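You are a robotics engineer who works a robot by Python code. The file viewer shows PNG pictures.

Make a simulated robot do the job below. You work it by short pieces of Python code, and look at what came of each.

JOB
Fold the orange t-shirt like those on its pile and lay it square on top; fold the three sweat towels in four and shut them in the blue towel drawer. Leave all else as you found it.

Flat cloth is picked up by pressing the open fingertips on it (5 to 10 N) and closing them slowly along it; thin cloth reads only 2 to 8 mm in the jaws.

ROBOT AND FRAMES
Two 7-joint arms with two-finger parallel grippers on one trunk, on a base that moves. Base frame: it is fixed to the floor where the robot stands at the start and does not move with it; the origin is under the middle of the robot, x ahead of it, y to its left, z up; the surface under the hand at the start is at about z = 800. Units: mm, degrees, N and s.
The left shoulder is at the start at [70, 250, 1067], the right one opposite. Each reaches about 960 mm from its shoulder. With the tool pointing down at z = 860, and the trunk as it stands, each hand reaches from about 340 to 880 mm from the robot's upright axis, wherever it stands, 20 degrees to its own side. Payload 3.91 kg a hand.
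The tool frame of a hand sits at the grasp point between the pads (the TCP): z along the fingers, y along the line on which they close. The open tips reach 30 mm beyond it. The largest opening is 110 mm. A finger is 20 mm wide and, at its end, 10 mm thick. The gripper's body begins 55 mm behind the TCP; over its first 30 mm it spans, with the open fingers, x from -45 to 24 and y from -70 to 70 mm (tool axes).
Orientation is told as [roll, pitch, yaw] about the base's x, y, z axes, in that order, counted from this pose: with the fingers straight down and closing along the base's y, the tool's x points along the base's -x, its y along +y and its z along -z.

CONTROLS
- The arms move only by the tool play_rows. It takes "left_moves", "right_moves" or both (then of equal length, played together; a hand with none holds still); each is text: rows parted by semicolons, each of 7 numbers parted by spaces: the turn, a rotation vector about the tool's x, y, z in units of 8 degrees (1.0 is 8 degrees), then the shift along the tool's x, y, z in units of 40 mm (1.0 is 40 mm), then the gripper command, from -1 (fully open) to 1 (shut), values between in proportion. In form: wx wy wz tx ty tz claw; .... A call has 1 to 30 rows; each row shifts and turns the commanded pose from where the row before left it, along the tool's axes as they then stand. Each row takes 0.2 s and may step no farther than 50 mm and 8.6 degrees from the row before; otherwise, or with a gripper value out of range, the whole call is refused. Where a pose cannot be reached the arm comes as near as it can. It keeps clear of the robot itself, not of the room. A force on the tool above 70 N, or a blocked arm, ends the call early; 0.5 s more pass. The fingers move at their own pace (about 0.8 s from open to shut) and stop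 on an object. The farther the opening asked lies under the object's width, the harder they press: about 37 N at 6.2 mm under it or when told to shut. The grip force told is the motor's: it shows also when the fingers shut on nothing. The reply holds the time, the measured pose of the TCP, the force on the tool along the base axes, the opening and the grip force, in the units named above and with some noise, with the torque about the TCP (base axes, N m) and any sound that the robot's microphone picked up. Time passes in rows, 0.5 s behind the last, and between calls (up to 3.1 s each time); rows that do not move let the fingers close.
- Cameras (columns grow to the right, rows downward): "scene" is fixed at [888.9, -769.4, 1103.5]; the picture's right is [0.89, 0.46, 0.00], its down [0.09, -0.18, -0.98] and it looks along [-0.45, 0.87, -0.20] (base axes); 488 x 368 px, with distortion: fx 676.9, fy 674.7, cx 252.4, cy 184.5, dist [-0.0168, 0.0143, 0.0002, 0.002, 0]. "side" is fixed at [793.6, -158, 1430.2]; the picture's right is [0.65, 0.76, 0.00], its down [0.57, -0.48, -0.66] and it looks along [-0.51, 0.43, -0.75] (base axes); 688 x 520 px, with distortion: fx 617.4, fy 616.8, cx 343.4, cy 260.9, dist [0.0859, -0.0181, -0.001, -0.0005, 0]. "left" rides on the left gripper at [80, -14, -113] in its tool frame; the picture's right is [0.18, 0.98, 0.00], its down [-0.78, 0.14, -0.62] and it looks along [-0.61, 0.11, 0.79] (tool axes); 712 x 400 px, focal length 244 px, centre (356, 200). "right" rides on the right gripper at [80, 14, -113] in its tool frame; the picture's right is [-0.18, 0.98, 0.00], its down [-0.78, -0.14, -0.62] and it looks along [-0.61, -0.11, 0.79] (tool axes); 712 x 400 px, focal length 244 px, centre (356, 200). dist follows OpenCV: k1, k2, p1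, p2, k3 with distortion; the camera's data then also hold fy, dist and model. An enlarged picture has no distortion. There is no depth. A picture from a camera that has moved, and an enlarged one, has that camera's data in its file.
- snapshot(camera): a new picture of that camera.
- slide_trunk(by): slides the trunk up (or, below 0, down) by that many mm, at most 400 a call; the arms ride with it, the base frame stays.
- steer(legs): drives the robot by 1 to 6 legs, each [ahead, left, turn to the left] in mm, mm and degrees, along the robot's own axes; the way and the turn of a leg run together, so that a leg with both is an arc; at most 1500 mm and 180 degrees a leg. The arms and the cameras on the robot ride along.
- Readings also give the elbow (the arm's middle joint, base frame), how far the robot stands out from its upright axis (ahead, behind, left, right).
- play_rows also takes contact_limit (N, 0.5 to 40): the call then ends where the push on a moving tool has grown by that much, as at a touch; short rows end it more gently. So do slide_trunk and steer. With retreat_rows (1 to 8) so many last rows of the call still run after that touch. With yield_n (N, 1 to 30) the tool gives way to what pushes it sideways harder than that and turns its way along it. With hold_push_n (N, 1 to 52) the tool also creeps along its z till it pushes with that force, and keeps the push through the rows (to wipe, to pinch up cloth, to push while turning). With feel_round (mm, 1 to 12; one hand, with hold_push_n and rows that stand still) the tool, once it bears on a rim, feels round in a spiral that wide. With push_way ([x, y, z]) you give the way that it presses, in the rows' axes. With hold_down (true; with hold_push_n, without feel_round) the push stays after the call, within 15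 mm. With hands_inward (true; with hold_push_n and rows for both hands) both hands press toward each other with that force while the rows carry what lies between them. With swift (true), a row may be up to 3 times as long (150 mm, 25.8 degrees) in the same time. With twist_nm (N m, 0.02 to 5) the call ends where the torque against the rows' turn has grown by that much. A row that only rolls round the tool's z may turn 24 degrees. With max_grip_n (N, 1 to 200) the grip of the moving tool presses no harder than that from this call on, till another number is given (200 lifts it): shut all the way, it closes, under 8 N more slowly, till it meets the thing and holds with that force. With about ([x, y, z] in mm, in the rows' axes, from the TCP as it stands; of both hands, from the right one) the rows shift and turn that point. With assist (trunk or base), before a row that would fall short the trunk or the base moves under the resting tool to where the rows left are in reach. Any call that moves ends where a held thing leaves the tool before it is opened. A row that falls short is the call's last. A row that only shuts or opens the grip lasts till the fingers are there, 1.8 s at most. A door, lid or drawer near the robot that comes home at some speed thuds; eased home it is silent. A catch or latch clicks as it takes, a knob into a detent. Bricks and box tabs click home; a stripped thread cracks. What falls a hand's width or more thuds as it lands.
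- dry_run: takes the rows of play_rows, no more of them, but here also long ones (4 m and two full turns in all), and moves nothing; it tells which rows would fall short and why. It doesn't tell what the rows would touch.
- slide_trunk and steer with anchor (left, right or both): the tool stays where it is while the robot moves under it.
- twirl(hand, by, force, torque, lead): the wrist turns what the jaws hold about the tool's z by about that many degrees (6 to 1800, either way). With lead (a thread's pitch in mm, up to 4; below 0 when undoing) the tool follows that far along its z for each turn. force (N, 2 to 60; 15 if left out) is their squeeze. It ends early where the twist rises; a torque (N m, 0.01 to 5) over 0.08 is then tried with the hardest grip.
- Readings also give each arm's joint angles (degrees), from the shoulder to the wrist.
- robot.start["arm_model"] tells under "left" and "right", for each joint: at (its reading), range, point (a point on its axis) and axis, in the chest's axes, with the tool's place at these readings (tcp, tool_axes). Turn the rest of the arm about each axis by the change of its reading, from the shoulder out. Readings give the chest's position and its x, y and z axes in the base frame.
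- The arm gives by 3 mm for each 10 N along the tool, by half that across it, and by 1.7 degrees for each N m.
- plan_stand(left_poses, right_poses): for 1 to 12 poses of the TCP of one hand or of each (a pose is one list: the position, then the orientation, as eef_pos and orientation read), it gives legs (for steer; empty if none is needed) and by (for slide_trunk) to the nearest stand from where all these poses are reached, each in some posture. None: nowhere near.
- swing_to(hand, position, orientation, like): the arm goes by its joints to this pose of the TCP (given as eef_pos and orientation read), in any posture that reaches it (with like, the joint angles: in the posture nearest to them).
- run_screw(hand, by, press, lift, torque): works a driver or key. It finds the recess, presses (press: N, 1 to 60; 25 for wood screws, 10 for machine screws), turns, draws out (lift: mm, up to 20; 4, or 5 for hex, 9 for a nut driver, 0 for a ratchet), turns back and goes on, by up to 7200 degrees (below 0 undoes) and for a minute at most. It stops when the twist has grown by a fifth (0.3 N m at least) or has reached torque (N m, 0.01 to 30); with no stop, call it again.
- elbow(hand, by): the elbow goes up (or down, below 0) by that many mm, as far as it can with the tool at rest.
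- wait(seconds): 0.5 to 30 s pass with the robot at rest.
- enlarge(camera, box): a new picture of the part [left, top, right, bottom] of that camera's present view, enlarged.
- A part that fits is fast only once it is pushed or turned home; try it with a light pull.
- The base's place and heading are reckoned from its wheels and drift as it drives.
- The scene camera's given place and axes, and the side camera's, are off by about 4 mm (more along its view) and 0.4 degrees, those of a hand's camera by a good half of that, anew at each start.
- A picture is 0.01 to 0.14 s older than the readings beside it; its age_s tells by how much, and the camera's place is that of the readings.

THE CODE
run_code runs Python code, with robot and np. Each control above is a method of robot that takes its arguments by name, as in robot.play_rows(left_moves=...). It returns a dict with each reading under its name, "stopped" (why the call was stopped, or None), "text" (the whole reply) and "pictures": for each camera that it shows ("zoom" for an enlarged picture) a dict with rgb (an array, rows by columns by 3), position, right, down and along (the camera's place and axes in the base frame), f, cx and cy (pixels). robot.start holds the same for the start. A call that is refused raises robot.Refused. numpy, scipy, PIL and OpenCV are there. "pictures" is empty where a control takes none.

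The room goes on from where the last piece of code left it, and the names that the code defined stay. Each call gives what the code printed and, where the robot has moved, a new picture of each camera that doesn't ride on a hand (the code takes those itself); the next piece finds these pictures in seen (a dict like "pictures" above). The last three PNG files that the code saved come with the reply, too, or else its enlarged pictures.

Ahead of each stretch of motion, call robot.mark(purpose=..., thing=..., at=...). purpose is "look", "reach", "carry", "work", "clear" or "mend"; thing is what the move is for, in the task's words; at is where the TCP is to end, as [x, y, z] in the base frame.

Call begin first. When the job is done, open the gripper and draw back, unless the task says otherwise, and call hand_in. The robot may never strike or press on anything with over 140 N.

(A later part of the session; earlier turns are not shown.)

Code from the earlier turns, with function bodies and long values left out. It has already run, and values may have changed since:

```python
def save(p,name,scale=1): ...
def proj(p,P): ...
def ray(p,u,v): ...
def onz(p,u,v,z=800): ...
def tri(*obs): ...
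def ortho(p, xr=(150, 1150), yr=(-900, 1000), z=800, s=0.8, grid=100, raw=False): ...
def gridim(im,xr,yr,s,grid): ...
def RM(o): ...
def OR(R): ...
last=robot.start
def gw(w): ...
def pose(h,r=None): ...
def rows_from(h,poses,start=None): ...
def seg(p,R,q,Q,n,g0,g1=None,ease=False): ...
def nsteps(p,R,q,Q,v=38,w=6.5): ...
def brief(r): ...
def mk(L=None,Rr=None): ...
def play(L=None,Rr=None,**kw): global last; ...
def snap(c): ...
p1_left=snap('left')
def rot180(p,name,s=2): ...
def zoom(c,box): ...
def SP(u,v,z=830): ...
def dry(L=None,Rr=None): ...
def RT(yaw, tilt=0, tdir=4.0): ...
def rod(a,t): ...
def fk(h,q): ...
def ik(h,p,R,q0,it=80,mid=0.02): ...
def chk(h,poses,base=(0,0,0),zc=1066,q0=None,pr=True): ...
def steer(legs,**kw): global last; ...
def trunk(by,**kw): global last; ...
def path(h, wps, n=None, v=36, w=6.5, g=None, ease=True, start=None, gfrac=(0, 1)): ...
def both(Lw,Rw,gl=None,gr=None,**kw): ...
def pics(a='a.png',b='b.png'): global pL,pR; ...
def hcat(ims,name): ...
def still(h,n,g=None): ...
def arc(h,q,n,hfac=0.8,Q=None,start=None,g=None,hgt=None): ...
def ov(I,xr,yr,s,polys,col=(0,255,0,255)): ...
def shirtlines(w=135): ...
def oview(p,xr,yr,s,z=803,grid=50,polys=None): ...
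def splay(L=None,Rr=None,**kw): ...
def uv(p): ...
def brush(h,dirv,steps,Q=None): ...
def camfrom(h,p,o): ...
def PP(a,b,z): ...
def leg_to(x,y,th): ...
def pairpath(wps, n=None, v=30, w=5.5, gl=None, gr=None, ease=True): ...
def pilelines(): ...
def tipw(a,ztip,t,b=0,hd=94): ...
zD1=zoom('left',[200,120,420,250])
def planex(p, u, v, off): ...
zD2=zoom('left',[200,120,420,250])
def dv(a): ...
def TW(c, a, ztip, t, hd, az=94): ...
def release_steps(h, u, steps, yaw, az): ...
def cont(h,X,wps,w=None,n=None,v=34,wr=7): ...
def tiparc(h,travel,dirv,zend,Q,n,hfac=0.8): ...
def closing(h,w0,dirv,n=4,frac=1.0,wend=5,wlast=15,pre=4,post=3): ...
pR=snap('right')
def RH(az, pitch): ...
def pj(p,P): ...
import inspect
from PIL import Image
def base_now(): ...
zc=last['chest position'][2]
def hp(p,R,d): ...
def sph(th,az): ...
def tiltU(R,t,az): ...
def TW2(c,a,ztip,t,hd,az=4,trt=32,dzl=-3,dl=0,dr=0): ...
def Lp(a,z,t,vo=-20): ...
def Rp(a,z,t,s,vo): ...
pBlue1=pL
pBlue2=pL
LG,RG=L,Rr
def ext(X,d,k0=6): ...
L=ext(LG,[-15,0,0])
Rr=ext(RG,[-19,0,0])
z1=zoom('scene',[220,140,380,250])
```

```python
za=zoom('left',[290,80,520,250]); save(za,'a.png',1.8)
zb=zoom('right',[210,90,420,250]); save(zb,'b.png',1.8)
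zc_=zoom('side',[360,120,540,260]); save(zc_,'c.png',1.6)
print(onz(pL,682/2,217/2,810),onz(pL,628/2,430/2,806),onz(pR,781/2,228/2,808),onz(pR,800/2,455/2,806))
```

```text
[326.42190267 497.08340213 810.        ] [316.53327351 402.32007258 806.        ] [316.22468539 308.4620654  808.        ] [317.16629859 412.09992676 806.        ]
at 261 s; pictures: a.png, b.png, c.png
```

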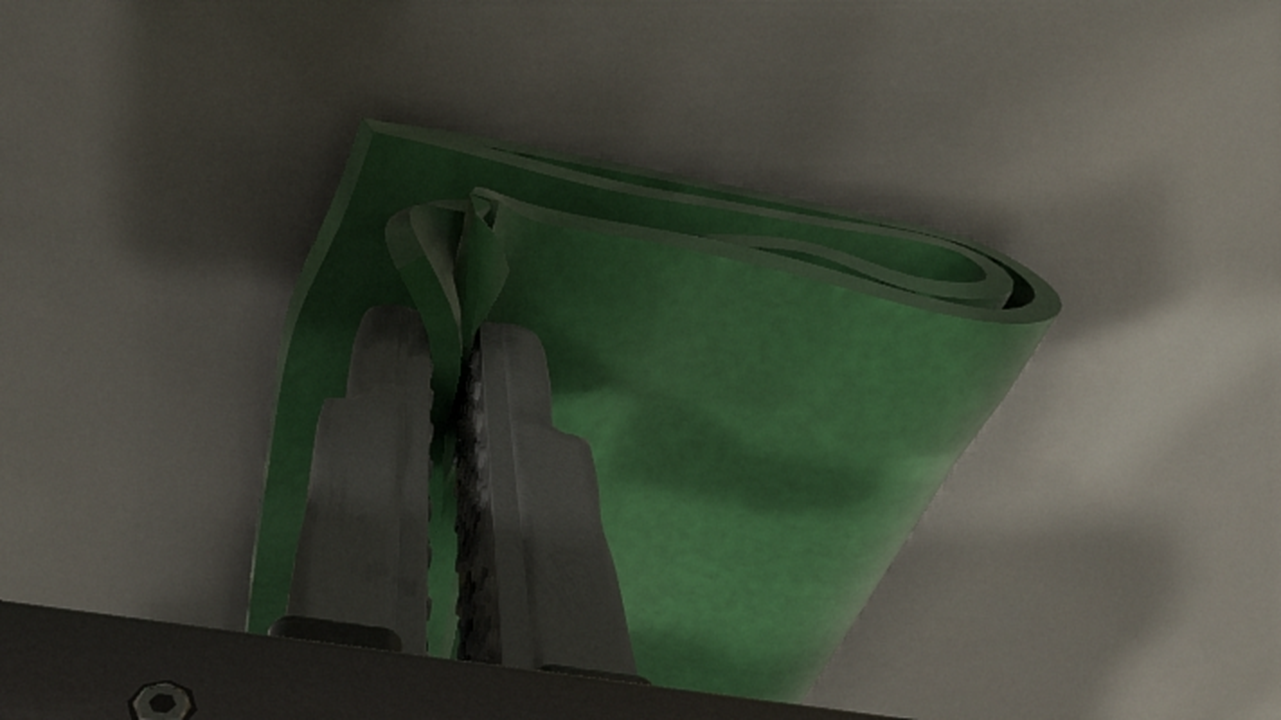

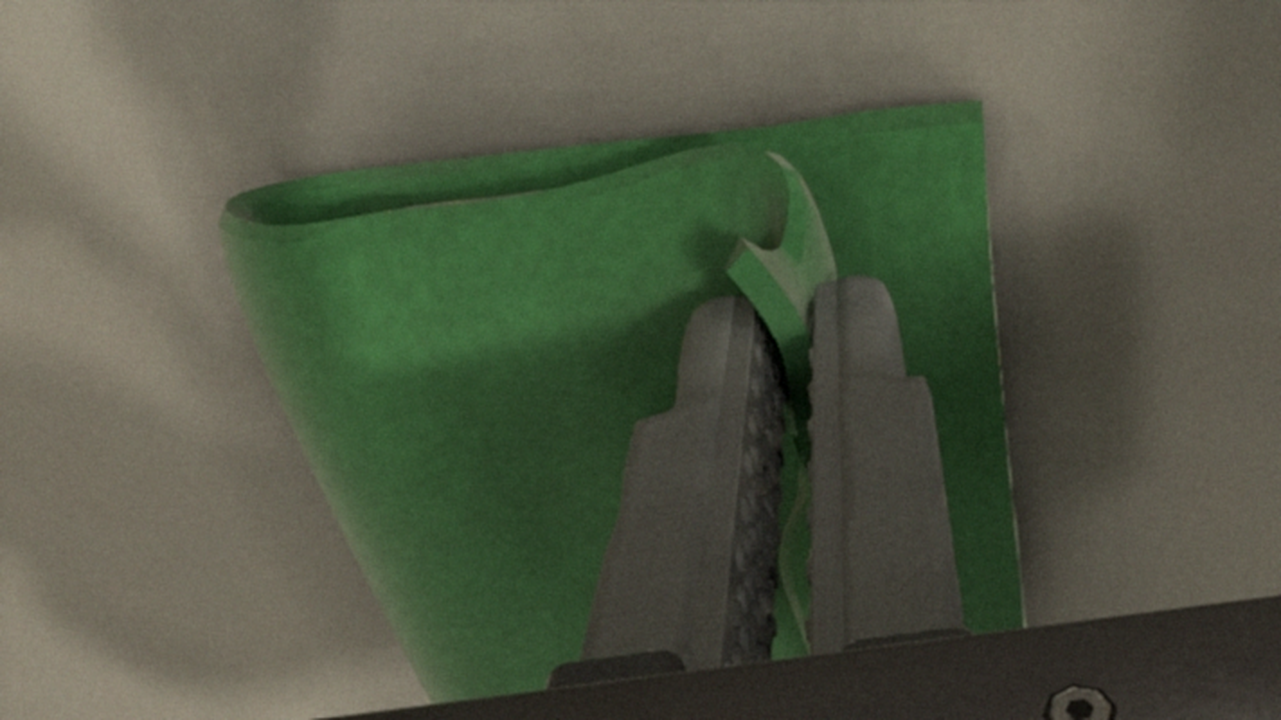

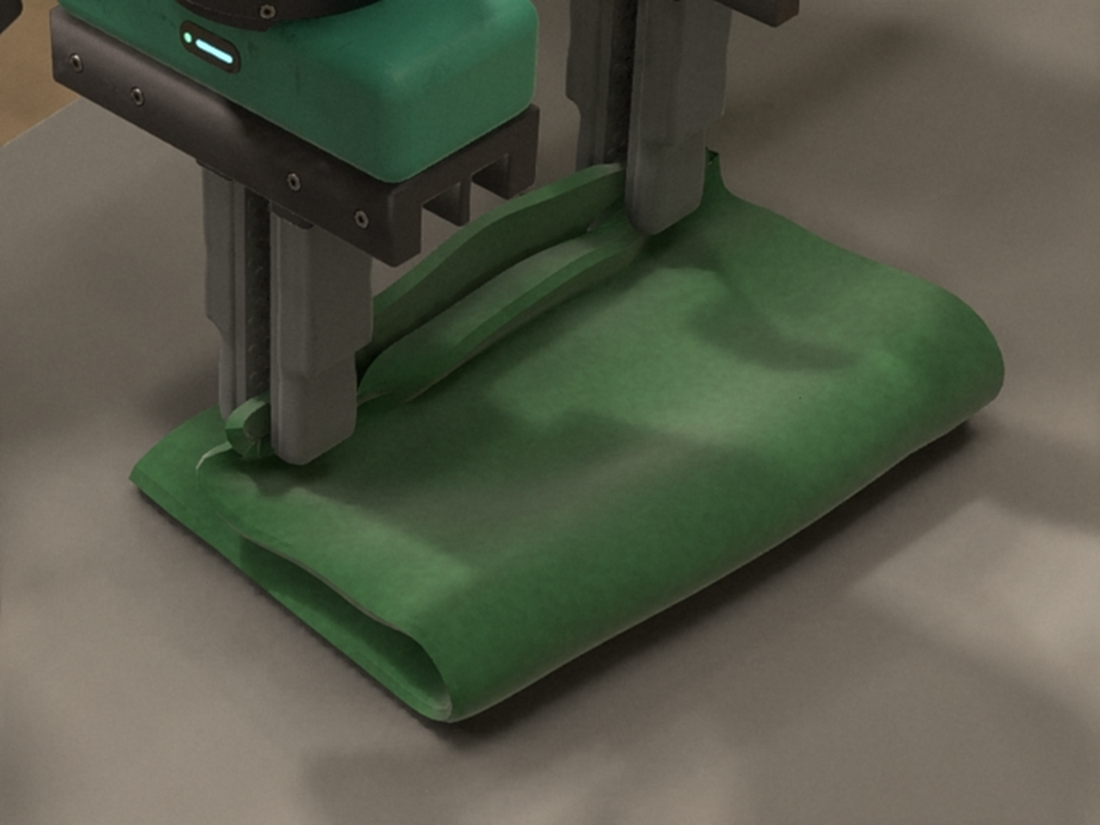

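```python
st=[(0,1,20,-4),(4,2,30,0),(15,2,30,3),(28,1,30,6),(40,3,30,9),(46,20,34,10),(40,55,40,8),(15,95,40,3)]
L=release_steps('left',dv(180),st,-90,180); Rr=release_steps('right',dv(180),st,90,180)
robot.mark(purpose='clear',thing='green sweat towel',at=[float(x) for x in L[-1][0]])
r=splay(L,Rr)
pics('a.png','b.png')
zc_=zoom('side',[360,120,540,260]); save(zc_,'c.png',1.6)
```

```text
t=263.3 stop=None
 l p=[326.7 467.4 949.2] o=[ -3.1   0.1 -89.8] F=[ 0.1  0.  -0.6] w=40.0 gf=0.1 q=[  93   25 -103  118   90  -78   -1]
 r p=[326.5 332.9 947.3] o=[ 2.5 -0.1 90.1] F=[-0.1  0.  -0.4] w=39.7 gf=0.0 q=[  96   33 -108  124   88  -75    4]
at 263 s; pictures: scene, side, a.png, b.png, c.png
```

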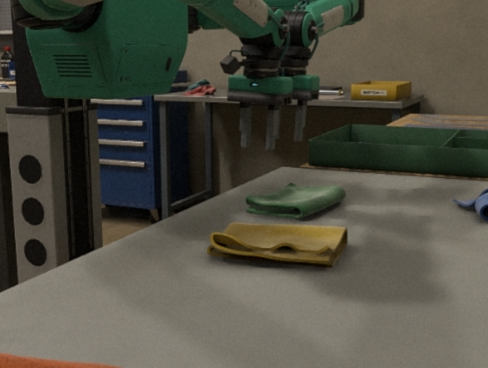

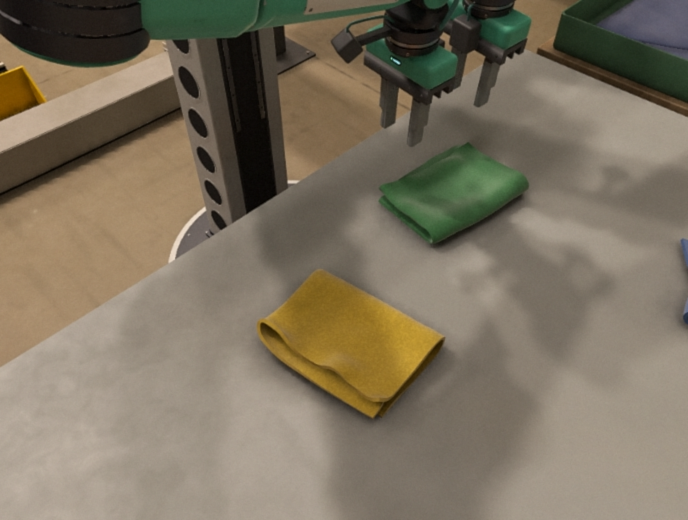

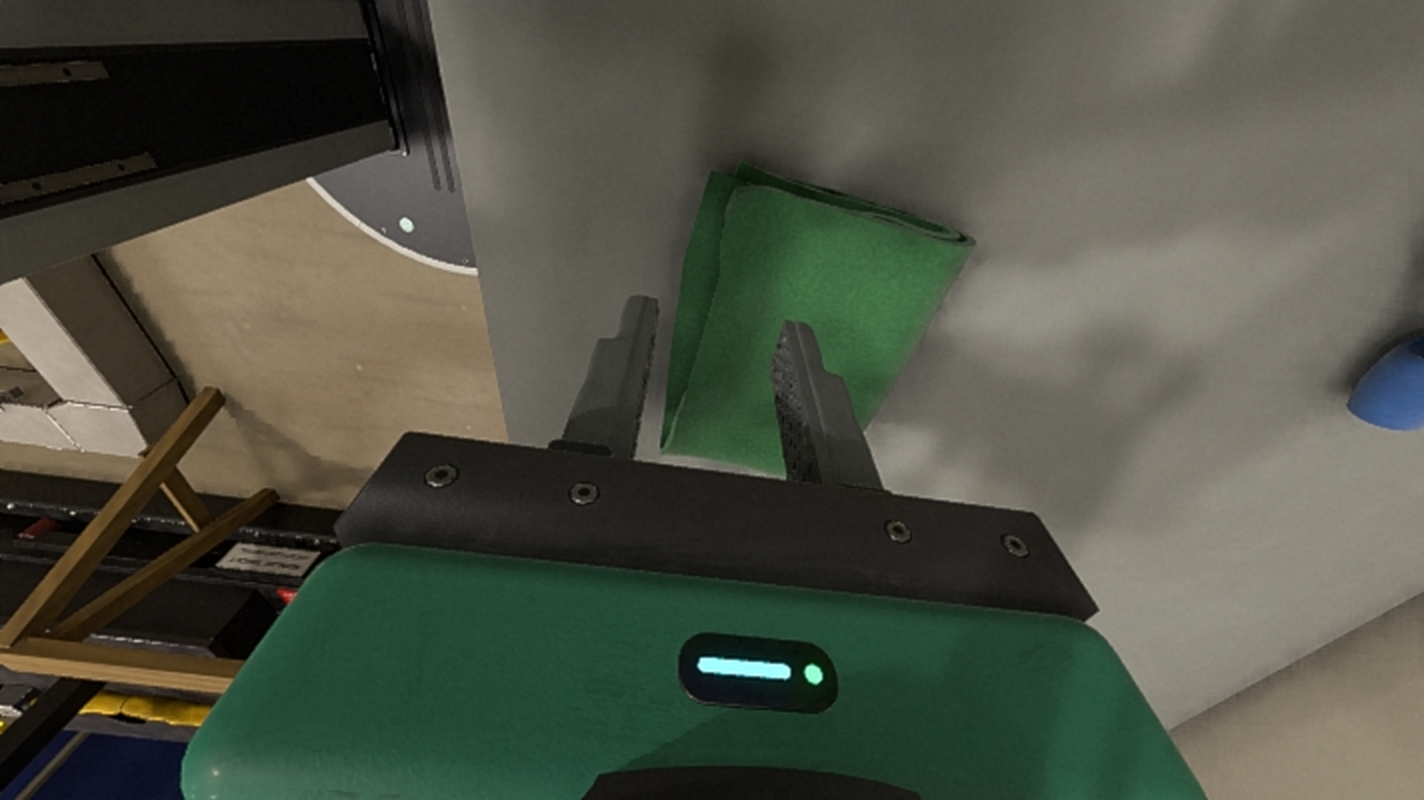

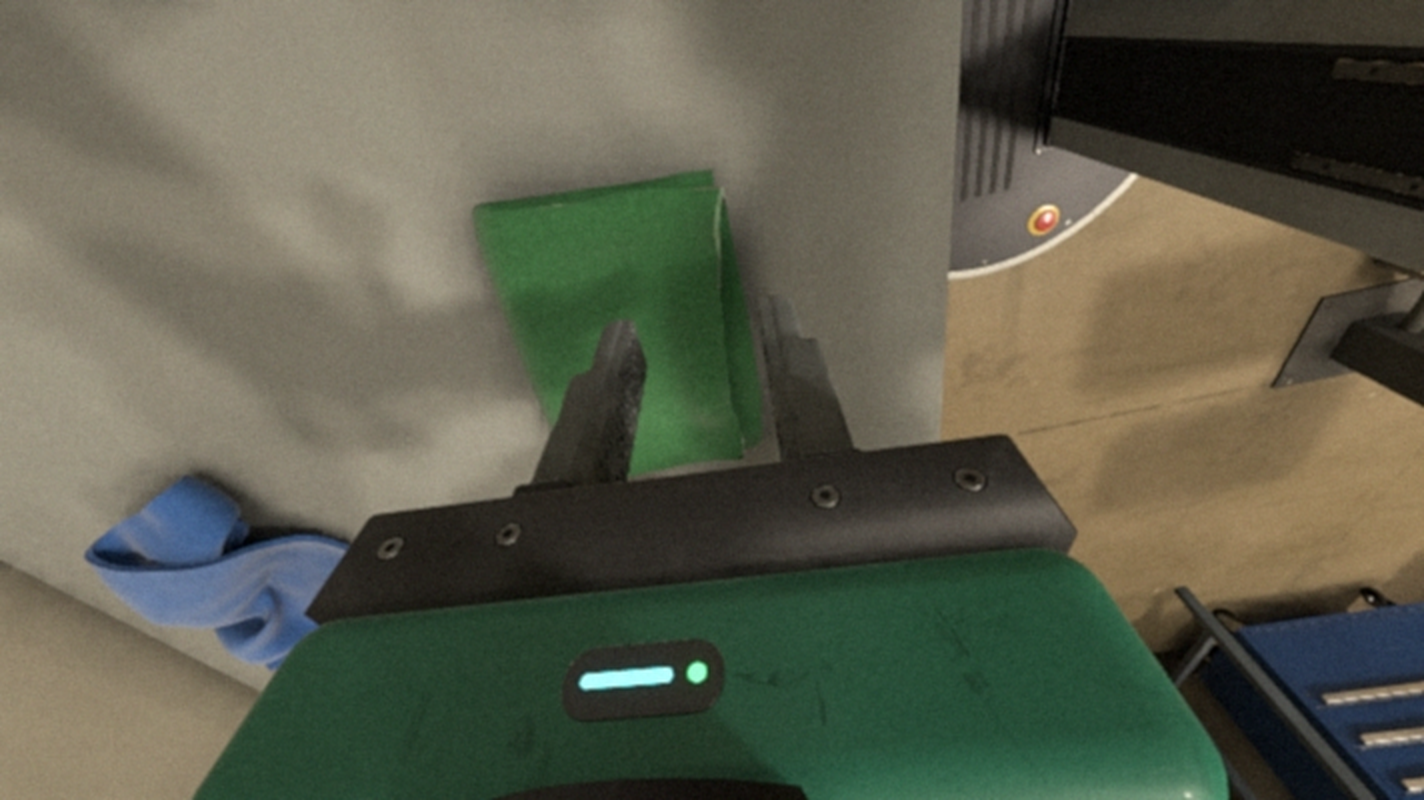

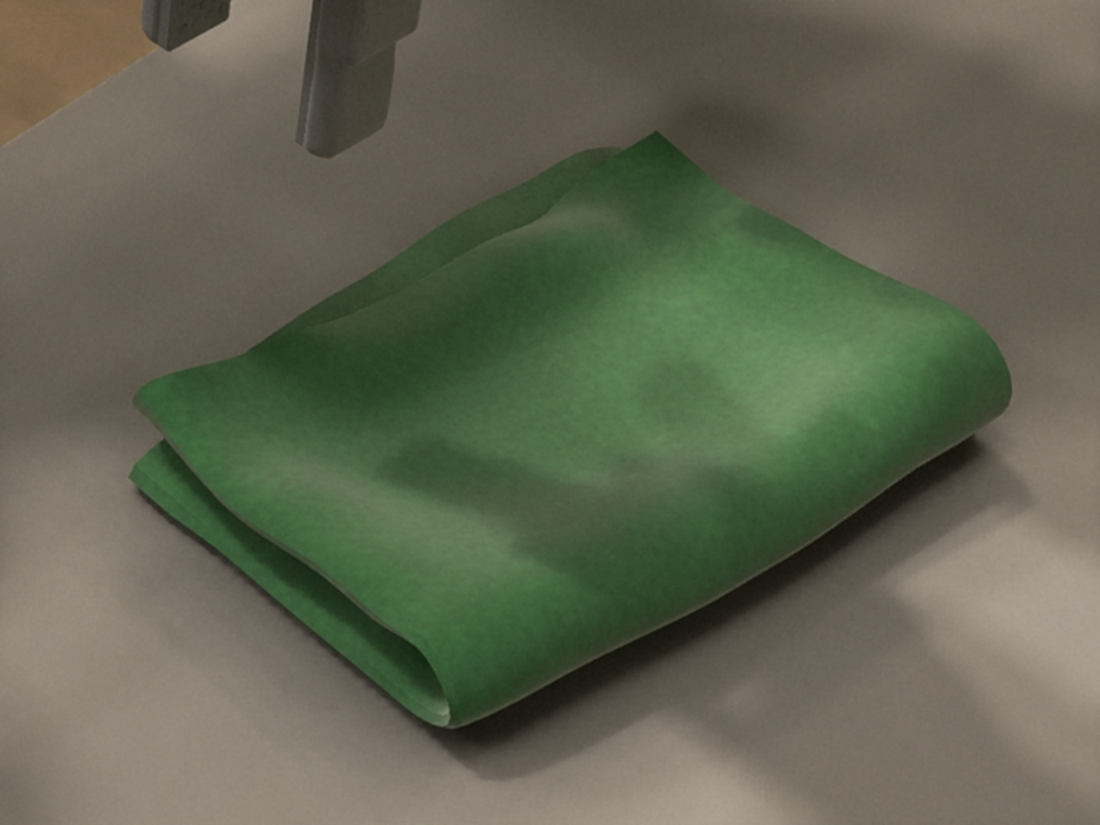

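```python
pG_L,pG_R=pL,pR
A=oview(pL,(260,500),(270,540),2.2,z=812); Bq=oview(pR,(260,500),(270,540),2.2,z=812); hcat([A,Bq],'a.png')
zb=zoom('right',[20,215,200,350]); save(zb,'b.png',1.8)
zs=zoom('scene',[428,170,488,230]); 
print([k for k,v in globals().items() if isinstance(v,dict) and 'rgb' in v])
```

```text
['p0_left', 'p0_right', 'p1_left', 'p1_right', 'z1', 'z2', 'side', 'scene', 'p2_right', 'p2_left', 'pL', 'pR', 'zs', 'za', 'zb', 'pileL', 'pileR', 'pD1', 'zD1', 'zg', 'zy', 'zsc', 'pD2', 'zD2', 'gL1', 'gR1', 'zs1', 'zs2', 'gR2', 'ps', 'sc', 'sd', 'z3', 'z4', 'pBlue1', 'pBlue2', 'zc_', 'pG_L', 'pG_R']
at 263 s; pictures: a.png, b.png
```

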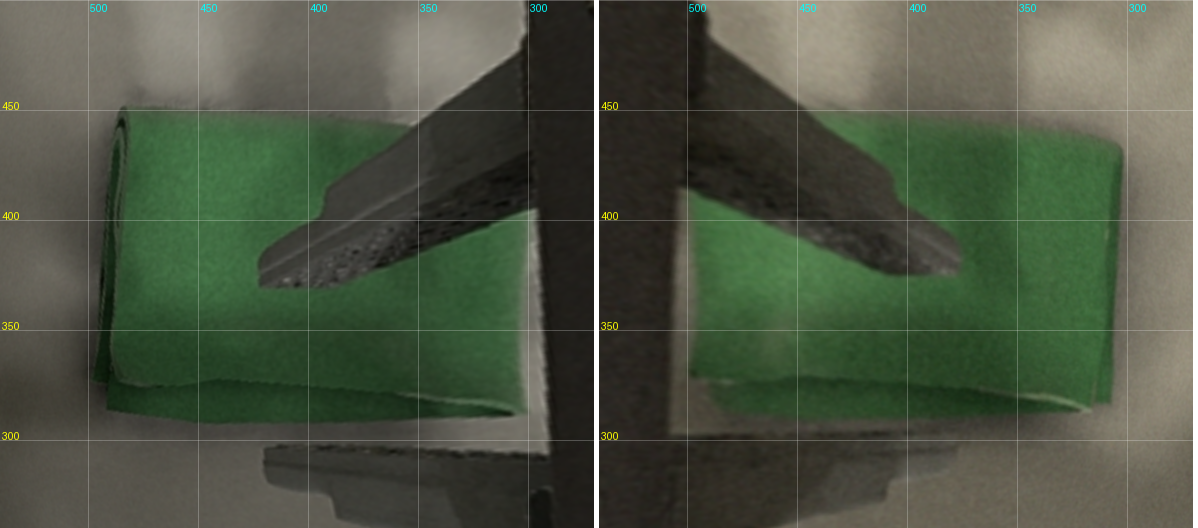

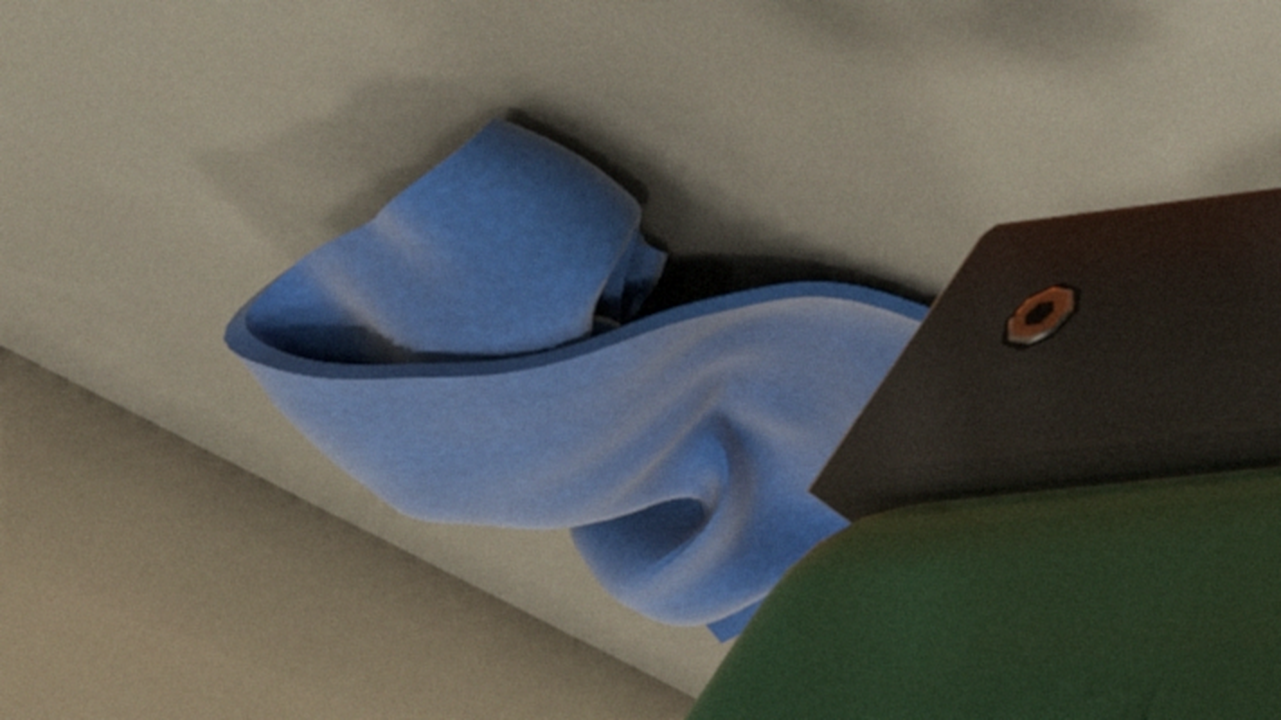

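```python
names=['p0_left','p1_left','p2_left','gL1','gR1','gR2','pD1','pD2','pBlue1','pBlue2']
ims=[]
for n in names:
    p=globals()[n]
    uv,zz=proj(p,np.array([[750,580,815.]]))
    print(n,np.round(p['position']),np.round(uv),np.round(zz))
    I=oview(p,(600,950),(400,780),1.0,z=812,grid=100); ims.append(I)
W=Image.new('RGB',(385*5,355*2))
for i,I in enumerate(ims): W.paste(I,((i%5)*385,(i//5)*355))
W.save('a.png')
save(zs,'b.png',2)
```

```text
p0_left [ 412.  434. 1143.] [[399. 242.]] [479.]
p1_left [ 478.  284. 1316.] [[456. 177.]] [592.]
p2_left [ 364.  286. 1314.] [[437. 212.]] [660.]
gL1 [ 463.  653. 1088.] [[1328. -944.]] [110.]
gR1 [ 311.  337. 1078.] [[ 31. 506.]] [457.]
gR2 [ 311.  337. 1078.] [[-277.  541.]] [457.]
pD1 [ -39.  887. 1106.] [[396. 329.]] [783.]
pD2 [   3.  948. 1106.] [[368. 329.]] [780.]
pBlue1 [ 561.  542. 1009.] [[702.  34.]] [147.]
pBlue2 [562. 548. 951.] [[866.  20.]] [96.]
at 263 s; pictures: a.png, b.png
```

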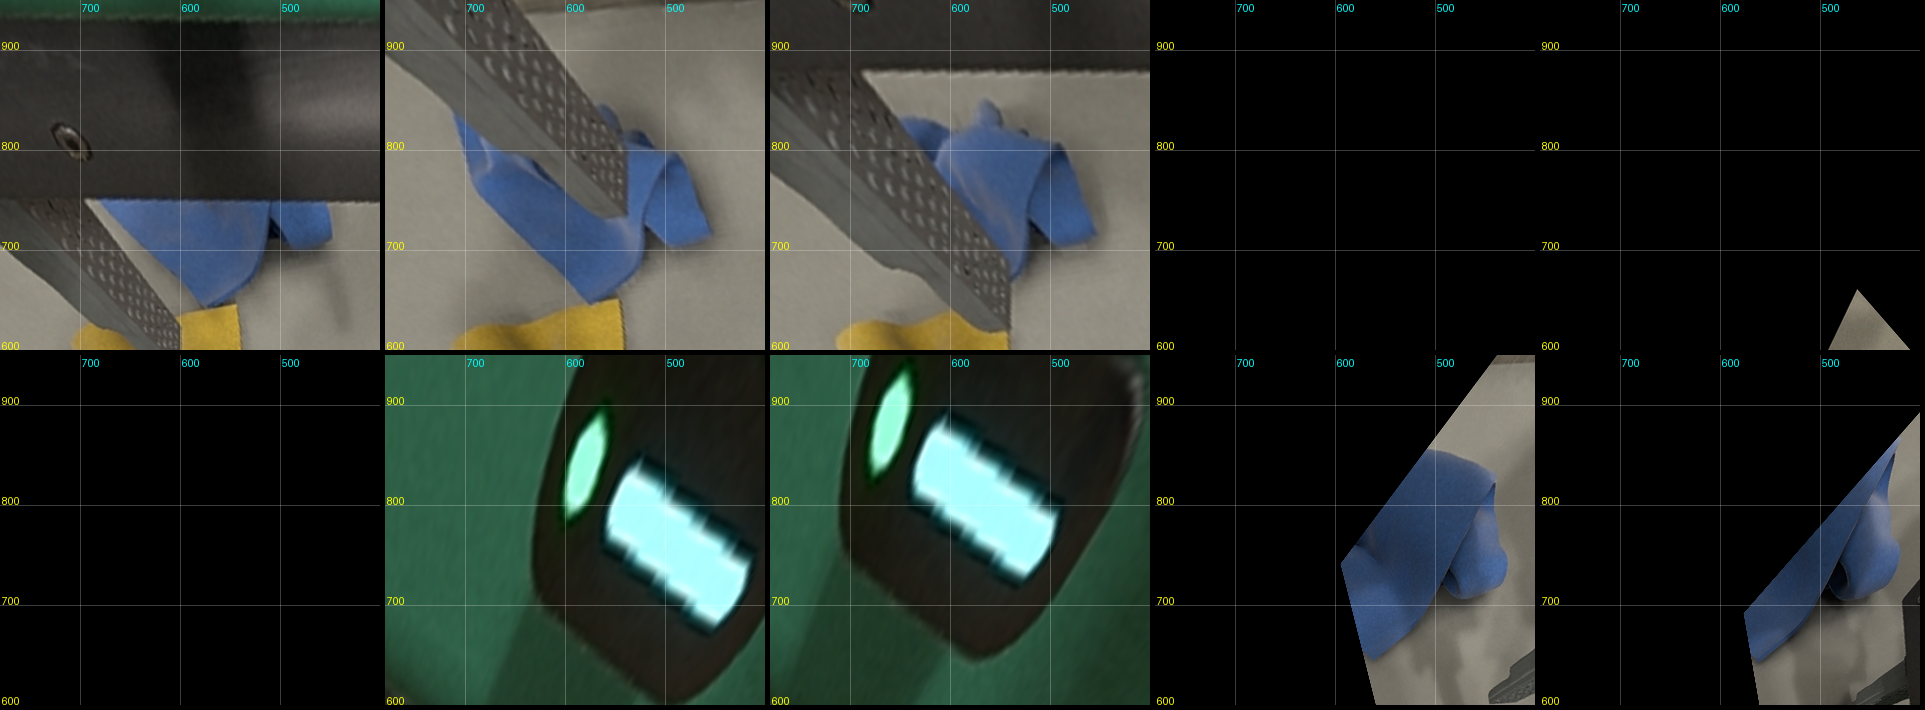

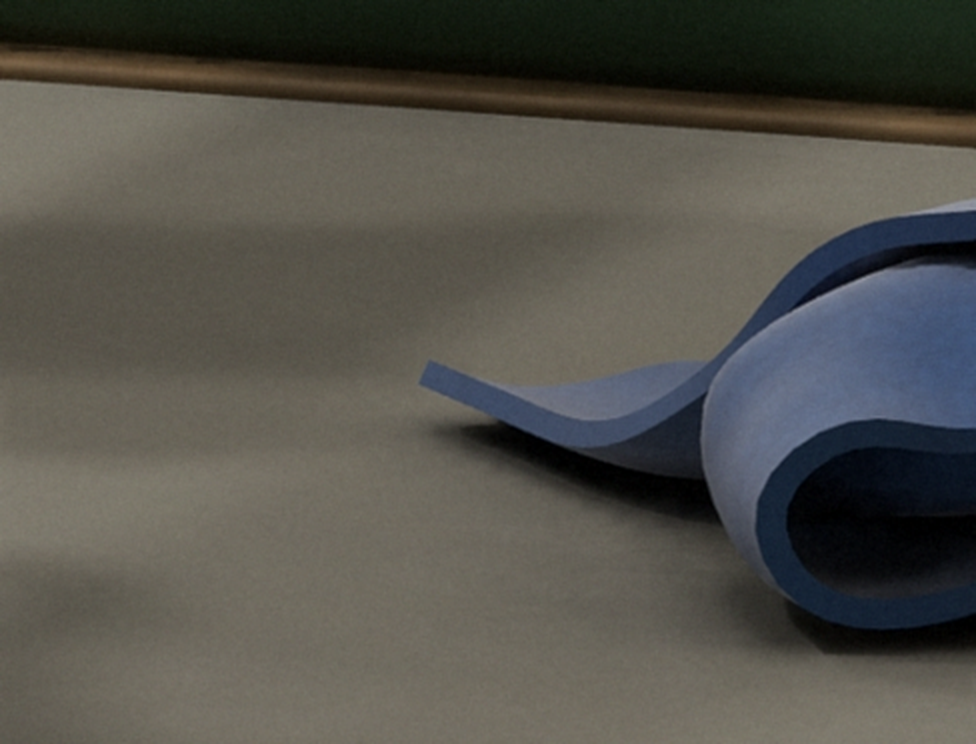

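```python
print(onz(zb,725/1.8,641/1.8,805),onz(zb,725/1.8,641/1.8,820))
print('B1',tri((pBlue1,1043/2,33/2),(pBlue2,1160/2,35/2)),onz(zs,430/2,361/2,815))
I=oview(p1_left,(620,900),(430,760),3,z=810,grid=50); I.save('a.png')
for bx,by in [(0,500),(20,500),(40,490)]:
    print(bx,by)
    chk('left',[(np.array([700,620,950.]),RT(-90)),(np.array([835,700,832.]),RT(-90,0)),(np.array([835,700,832.]),RT(-54,0)),(np.array([835,700,1200.]),RT(-54,0))],(bx,by,3.6),zc)
    chk('right',[(np.array([660,565,835.]),RT(126,0)),(np.array([660,565,1200.]),RT(126,0))],(bx,by,3.6),zc)
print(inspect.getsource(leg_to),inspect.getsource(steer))
```

```text
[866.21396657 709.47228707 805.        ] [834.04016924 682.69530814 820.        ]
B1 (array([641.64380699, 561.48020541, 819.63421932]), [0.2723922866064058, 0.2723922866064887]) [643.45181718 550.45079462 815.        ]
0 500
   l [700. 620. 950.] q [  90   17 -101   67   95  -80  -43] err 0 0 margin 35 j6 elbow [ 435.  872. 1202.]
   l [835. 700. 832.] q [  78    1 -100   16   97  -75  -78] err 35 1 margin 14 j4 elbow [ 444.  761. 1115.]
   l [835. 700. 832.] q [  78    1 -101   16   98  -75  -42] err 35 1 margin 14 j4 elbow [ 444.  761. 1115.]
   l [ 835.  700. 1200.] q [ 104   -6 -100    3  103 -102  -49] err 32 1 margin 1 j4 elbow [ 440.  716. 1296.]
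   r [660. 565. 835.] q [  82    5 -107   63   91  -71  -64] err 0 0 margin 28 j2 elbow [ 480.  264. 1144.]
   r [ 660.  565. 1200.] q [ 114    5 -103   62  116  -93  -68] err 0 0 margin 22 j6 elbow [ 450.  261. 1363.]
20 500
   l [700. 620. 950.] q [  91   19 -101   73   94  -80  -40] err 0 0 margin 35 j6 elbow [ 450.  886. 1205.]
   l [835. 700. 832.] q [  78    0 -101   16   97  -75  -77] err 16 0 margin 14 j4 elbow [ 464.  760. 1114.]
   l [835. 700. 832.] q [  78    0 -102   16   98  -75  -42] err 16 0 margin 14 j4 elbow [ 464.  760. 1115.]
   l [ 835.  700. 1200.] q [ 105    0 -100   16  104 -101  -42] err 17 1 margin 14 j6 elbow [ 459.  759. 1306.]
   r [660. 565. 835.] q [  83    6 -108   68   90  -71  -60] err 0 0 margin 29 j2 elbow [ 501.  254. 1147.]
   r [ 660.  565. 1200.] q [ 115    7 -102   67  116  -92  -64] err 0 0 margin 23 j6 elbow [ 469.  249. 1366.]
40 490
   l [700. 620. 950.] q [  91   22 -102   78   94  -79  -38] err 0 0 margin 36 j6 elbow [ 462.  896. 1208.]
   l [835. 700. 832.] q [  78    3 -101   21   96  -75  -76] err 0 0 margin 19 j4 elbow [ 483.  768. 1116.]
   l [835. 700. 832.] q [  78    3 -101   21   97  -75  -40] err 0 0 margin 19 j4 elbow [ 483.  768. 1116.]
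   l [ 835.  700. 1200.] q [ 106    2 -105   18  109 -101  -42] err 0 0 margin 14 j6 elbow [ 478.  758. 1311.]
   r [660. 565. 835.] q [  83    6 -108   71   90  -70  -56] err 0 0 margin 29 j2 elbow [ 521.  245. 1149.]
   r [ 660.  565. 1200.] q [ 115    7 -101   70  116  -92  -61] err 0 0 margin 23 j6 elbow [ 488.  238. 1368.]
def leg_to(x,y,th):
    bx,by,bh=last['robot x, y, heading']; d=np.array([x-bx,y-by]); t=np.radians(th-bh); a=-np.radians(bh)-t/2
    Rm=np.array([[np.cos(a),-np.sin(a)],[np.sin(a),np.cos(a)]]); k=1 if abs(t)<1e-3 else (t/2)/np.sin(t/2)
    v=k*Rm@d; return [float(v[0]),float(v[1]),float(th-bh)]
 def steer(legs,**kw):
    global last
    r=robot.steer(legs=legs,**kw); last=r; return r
at 263 s; pictures: a.png
```

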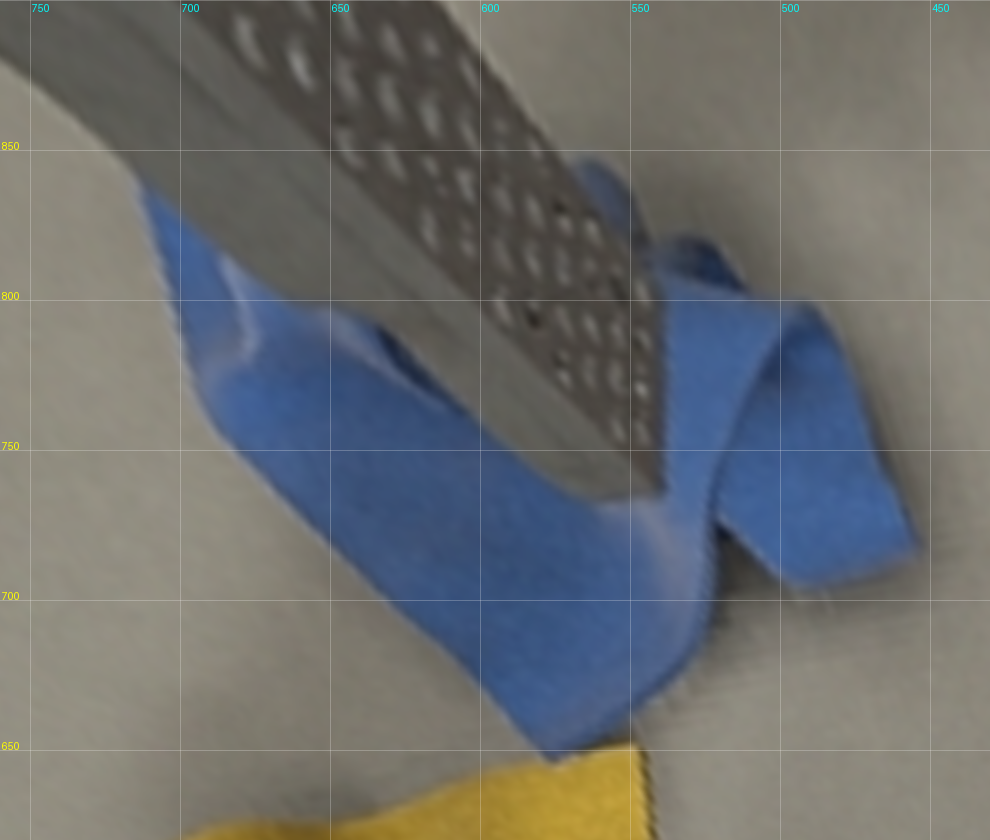

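```python
def vplane(p,u,v):
    d=ray(p,u,v); return p['position'][:2],d[:2]/np.linalg.norm(d[:2])
def isect(a,b):
    t=np.linalg.solve(np.array([a[1],-b[1]]).T,b[0]-a[0]); return a[0]+a[1]*t[0]
sd=snap('side'); sc=snap('scene')
# column edges: left camera
for nm,pts in [('L',[(0,45),(0,222),(0,283)]),('R',[(1420,45),(1420,200),(1420,237)])]:
    p=pG_L if nm=='L' else pG_R
    for u,v in pts:
        o,d=vplane(p,u/2,v/2); print(nm,u,v,np.round(o),np.round(np.degrees(np.arctan2(d[1],d[0])),1))
for u,v in [(163,20),(205,20),(272,100),(287,180)]:
    o,d=vplane(sd,u,v); print('side',u,v,np.round(np.degrees(np.arctan2(d[1],d[0])),1))
for (u,v) in [(0,45),(0,222),(0,283)]:
    for (a,b) in [(205,20),(287,180)]:
        print(u,v,a,b,np.round(isect(vplane(pG_L,u/2,v/2),vplane(sd,a,b))))
print(tri((zD1,510/2,378/2),(zD2,265/2,347/2)),tri((zD1,303/2,500/2),(zD2,75/2,472/2)),tri((zD1,358/2,555/2),(zD2,140/2,530/2)))
save(zD1,'a.png',2); save(zD2,'b.png',2)
```

```text
L 0 45 [318. 547.] -168.5
L 0 222 [318. 547.] -157.7
L 0 283 [318. 547.] -154.1
R 1420 45 [317. 252.] 168.5
R 1420 200 [317. 252.] 159.0
R 1420 237 [317. 252.] 156.8
side 163 20 156.5
side 205 20 152.8
side 272 100 147.4
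side 287 180 146.6
0 45 205 20 [-324.  416.]
0 45 287 180 [-135.  455.]
0 222 205 20 [-180.  343.]
0 222 287 180 [-47. 397.]
0 283 205 20 [-143.  323.]
0 283 287 180 [-23. 381.]
(array([148.88723294, 589.19642731, 718.09242026]), [0.5835135081039475, 0.583513508103893]) (array([160.78243712, 474.310899  , 707.45568541]), [0.007290669084276879, 0.007290669084199987]) (array([195.04100431, 464.33417457, 701.65696663]), [0.12350925935749311, 0.12350925935756607])
at 263 s; pictures: a.png, b.png
```

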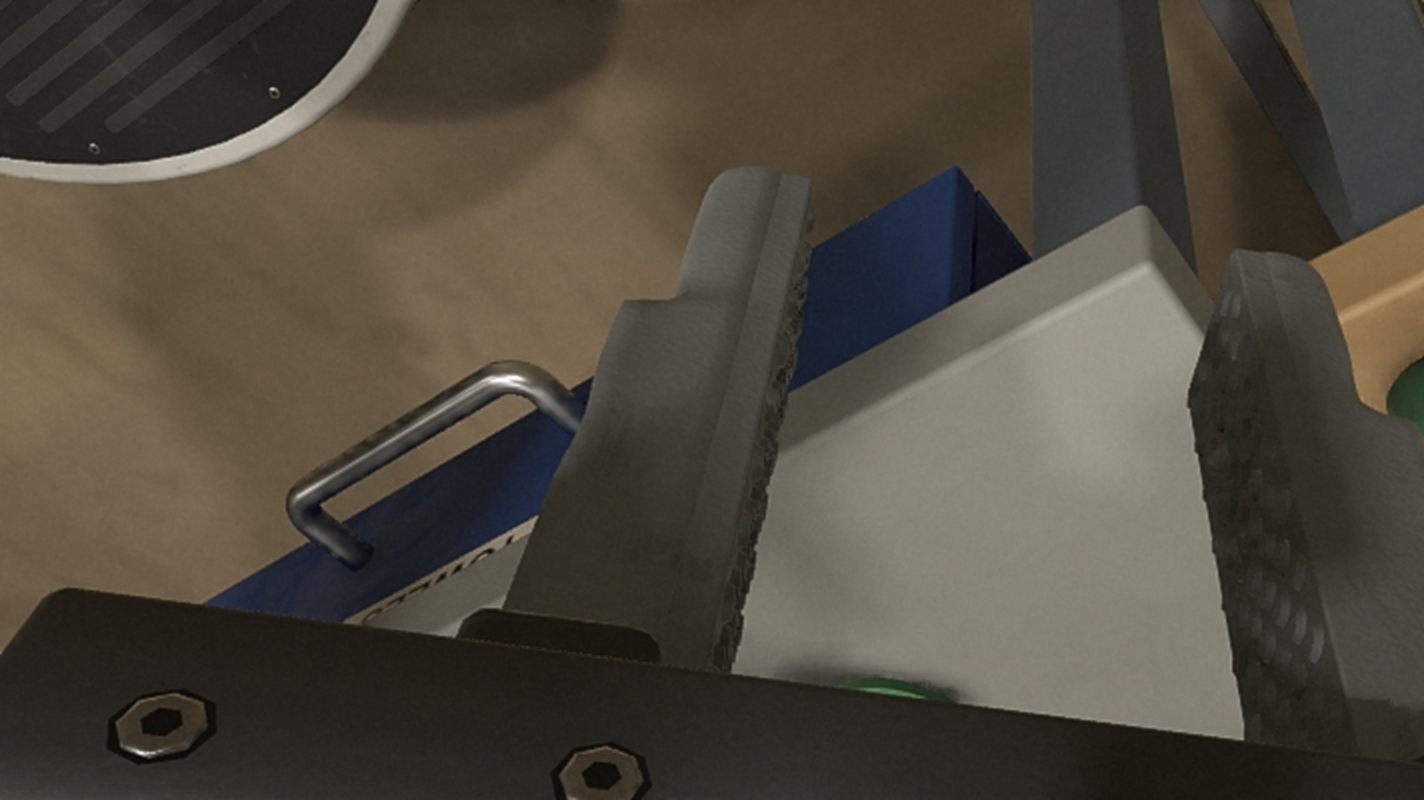

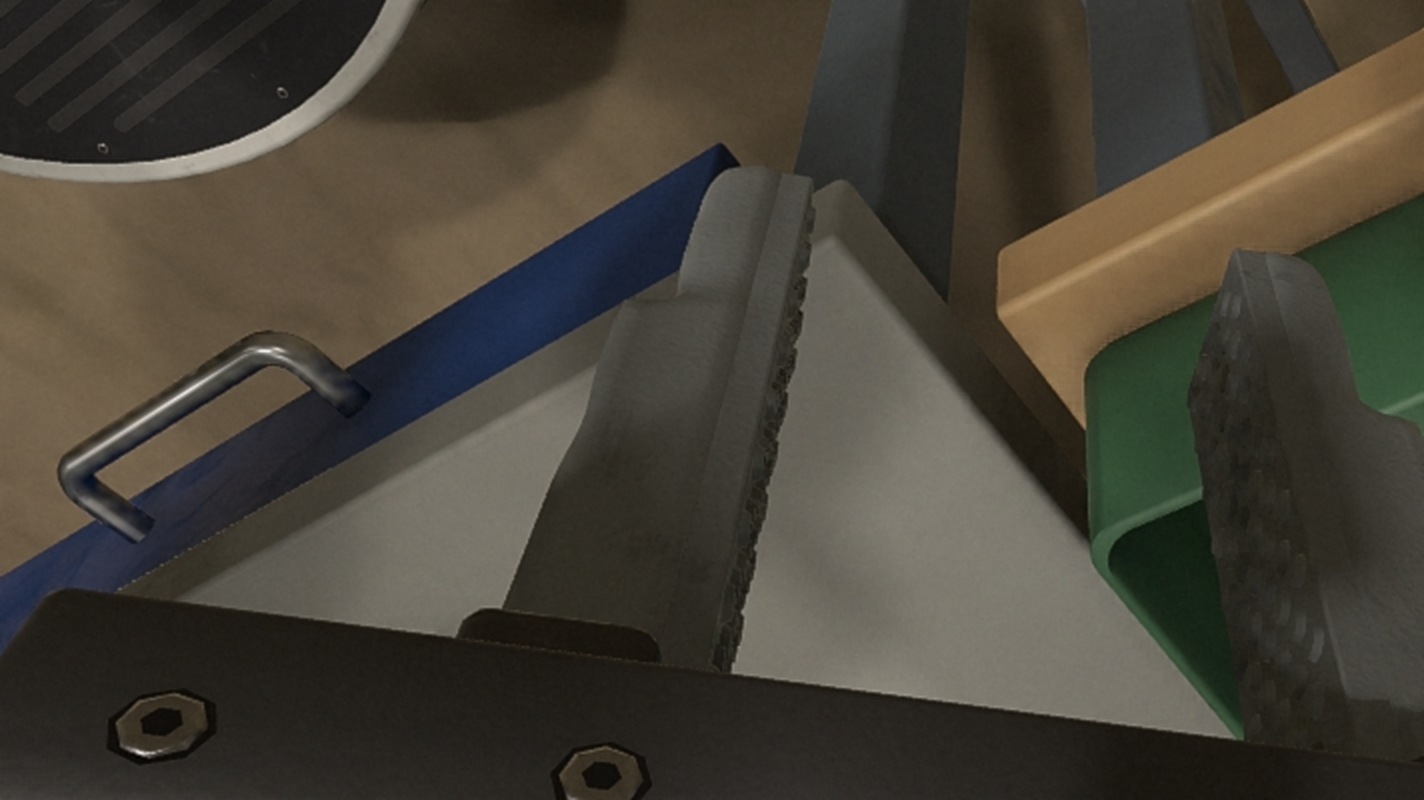

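```python
robot.mark(purpose='reach',thing='blue sweat towel',at=[492.,547.,949.])
r=steer([leg_to(60,480,3.6)]); print(brief(r)); print(r['robot x, y, heading'],r['stopped'])
B=tuple(last['robot x, y, heading']); zc=last['chest position'][2]
Lw=[(np.array([640,660,975.]),RT(-45,0)),(np.array([800,705,955.]),RT(11,4,4))]
Rw=[(np.array([570,490,960.]),RT(70,0)),(np.array([640,555,925.]),RT(48,0))]
chk('left',Lw,B,zc);chk('right',Rw,B,zc)
L,Rr=both(Lw,Rw,gl=gw(42),gr=gw(42))
print(len(L),dry(L,Rr))
```

```text
t=265.3 stop=None
 l p=[489.1 548.4 948.2] o=[ -3.2   0.1 -89.8] F=[-0.2  0.3  0.1] w=40.0 gf=0.0 q=[  93   25 -103  118   90  -78   -1]
 r p=[488.9 414.8 947. ] o=[ 2.6  0.  90.1] F=[ 0.  -0.4  0.1] w=39.7 gf=0.0 q=[  96   33 -107  124   88  -75    3]
[54.3, 482.5, 3.7] None
   l [640. 660. 975.] q [  95   34 -103   97   93  -80   14] err 0 0 margin 35 j6 elbow [ 435.  962. 1231.]
   l [800. 705. 955.] q [  91   22 -102   61   94  -77   46] err 0 0 margin 38 j6 elbow [ 474.  893. 1207.]
   r [570. 490. 960.] q [  95   21 -105  104   92  -77   16] err 0 0 margin 38 j6 elbow [ 524.  132. 1235.]
   r [640. 555. 925.] q [  91   10 -105   84   93  -76   29] err 0 0 margin 33 j2 elbow [ 538.  211. 1206.]
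18 every row is in reach
at 265 s; pictures: scene, side
```

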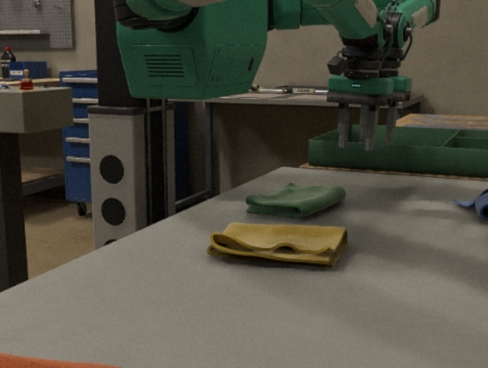

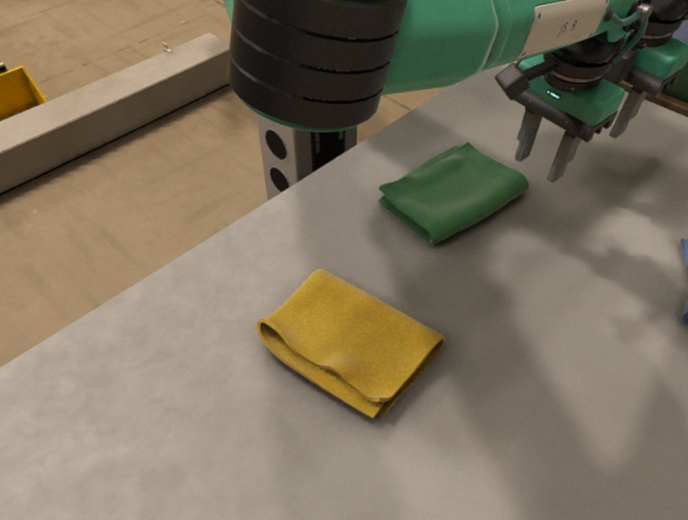

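```python
robot.mark(purpose='reach',thing='blue sweat towel',at=[float(x) for x in L[-1][0]])
r=splay(L[:12],Rr[:12]); bL0=snap('left'); bR0=snap('right')
r=splay(L[12:],Rr[12:])
pics('a.png','b.png'); bL1,bR1=pL,pR; save(bL0,'c.png',2)
```

```text
t=268.7 stop=None
 l p=[716.1 689.1 972.7] o=[  0.4  -1.7 -19.4] F=[-0.4  0.2  0. ] w=40.0 gf=0.1 q=[  95   31 -102   84   94  -80   29]
 r p=[601.4 520.4 952.9] o=[ 0.   0.1 60.8] F=[-0.2 -0.2  0.2] w=39.7 gf=0.0 q=[  95   17 -104   98   93  -77   22]
t=270.5 stop=None
 l p=[799.7 705.3 955.2] o=[-0.9 -4.1 11.3] F=[-0.8  0.4  0.2] w=40.0 gf=0.1 q=[  92   24 -101   64   93  -78   48]
 r p=[639.5 554.8 925.7] o=[-0.3 -0.2 47.7] F=[ 0.2 -0.1  0.1] w=42.9 gf=0.1 q=[  92   11 -105   86   93  -76   31]
at 271 s; pictures: scene, side, a.png, b.png, c.png
```

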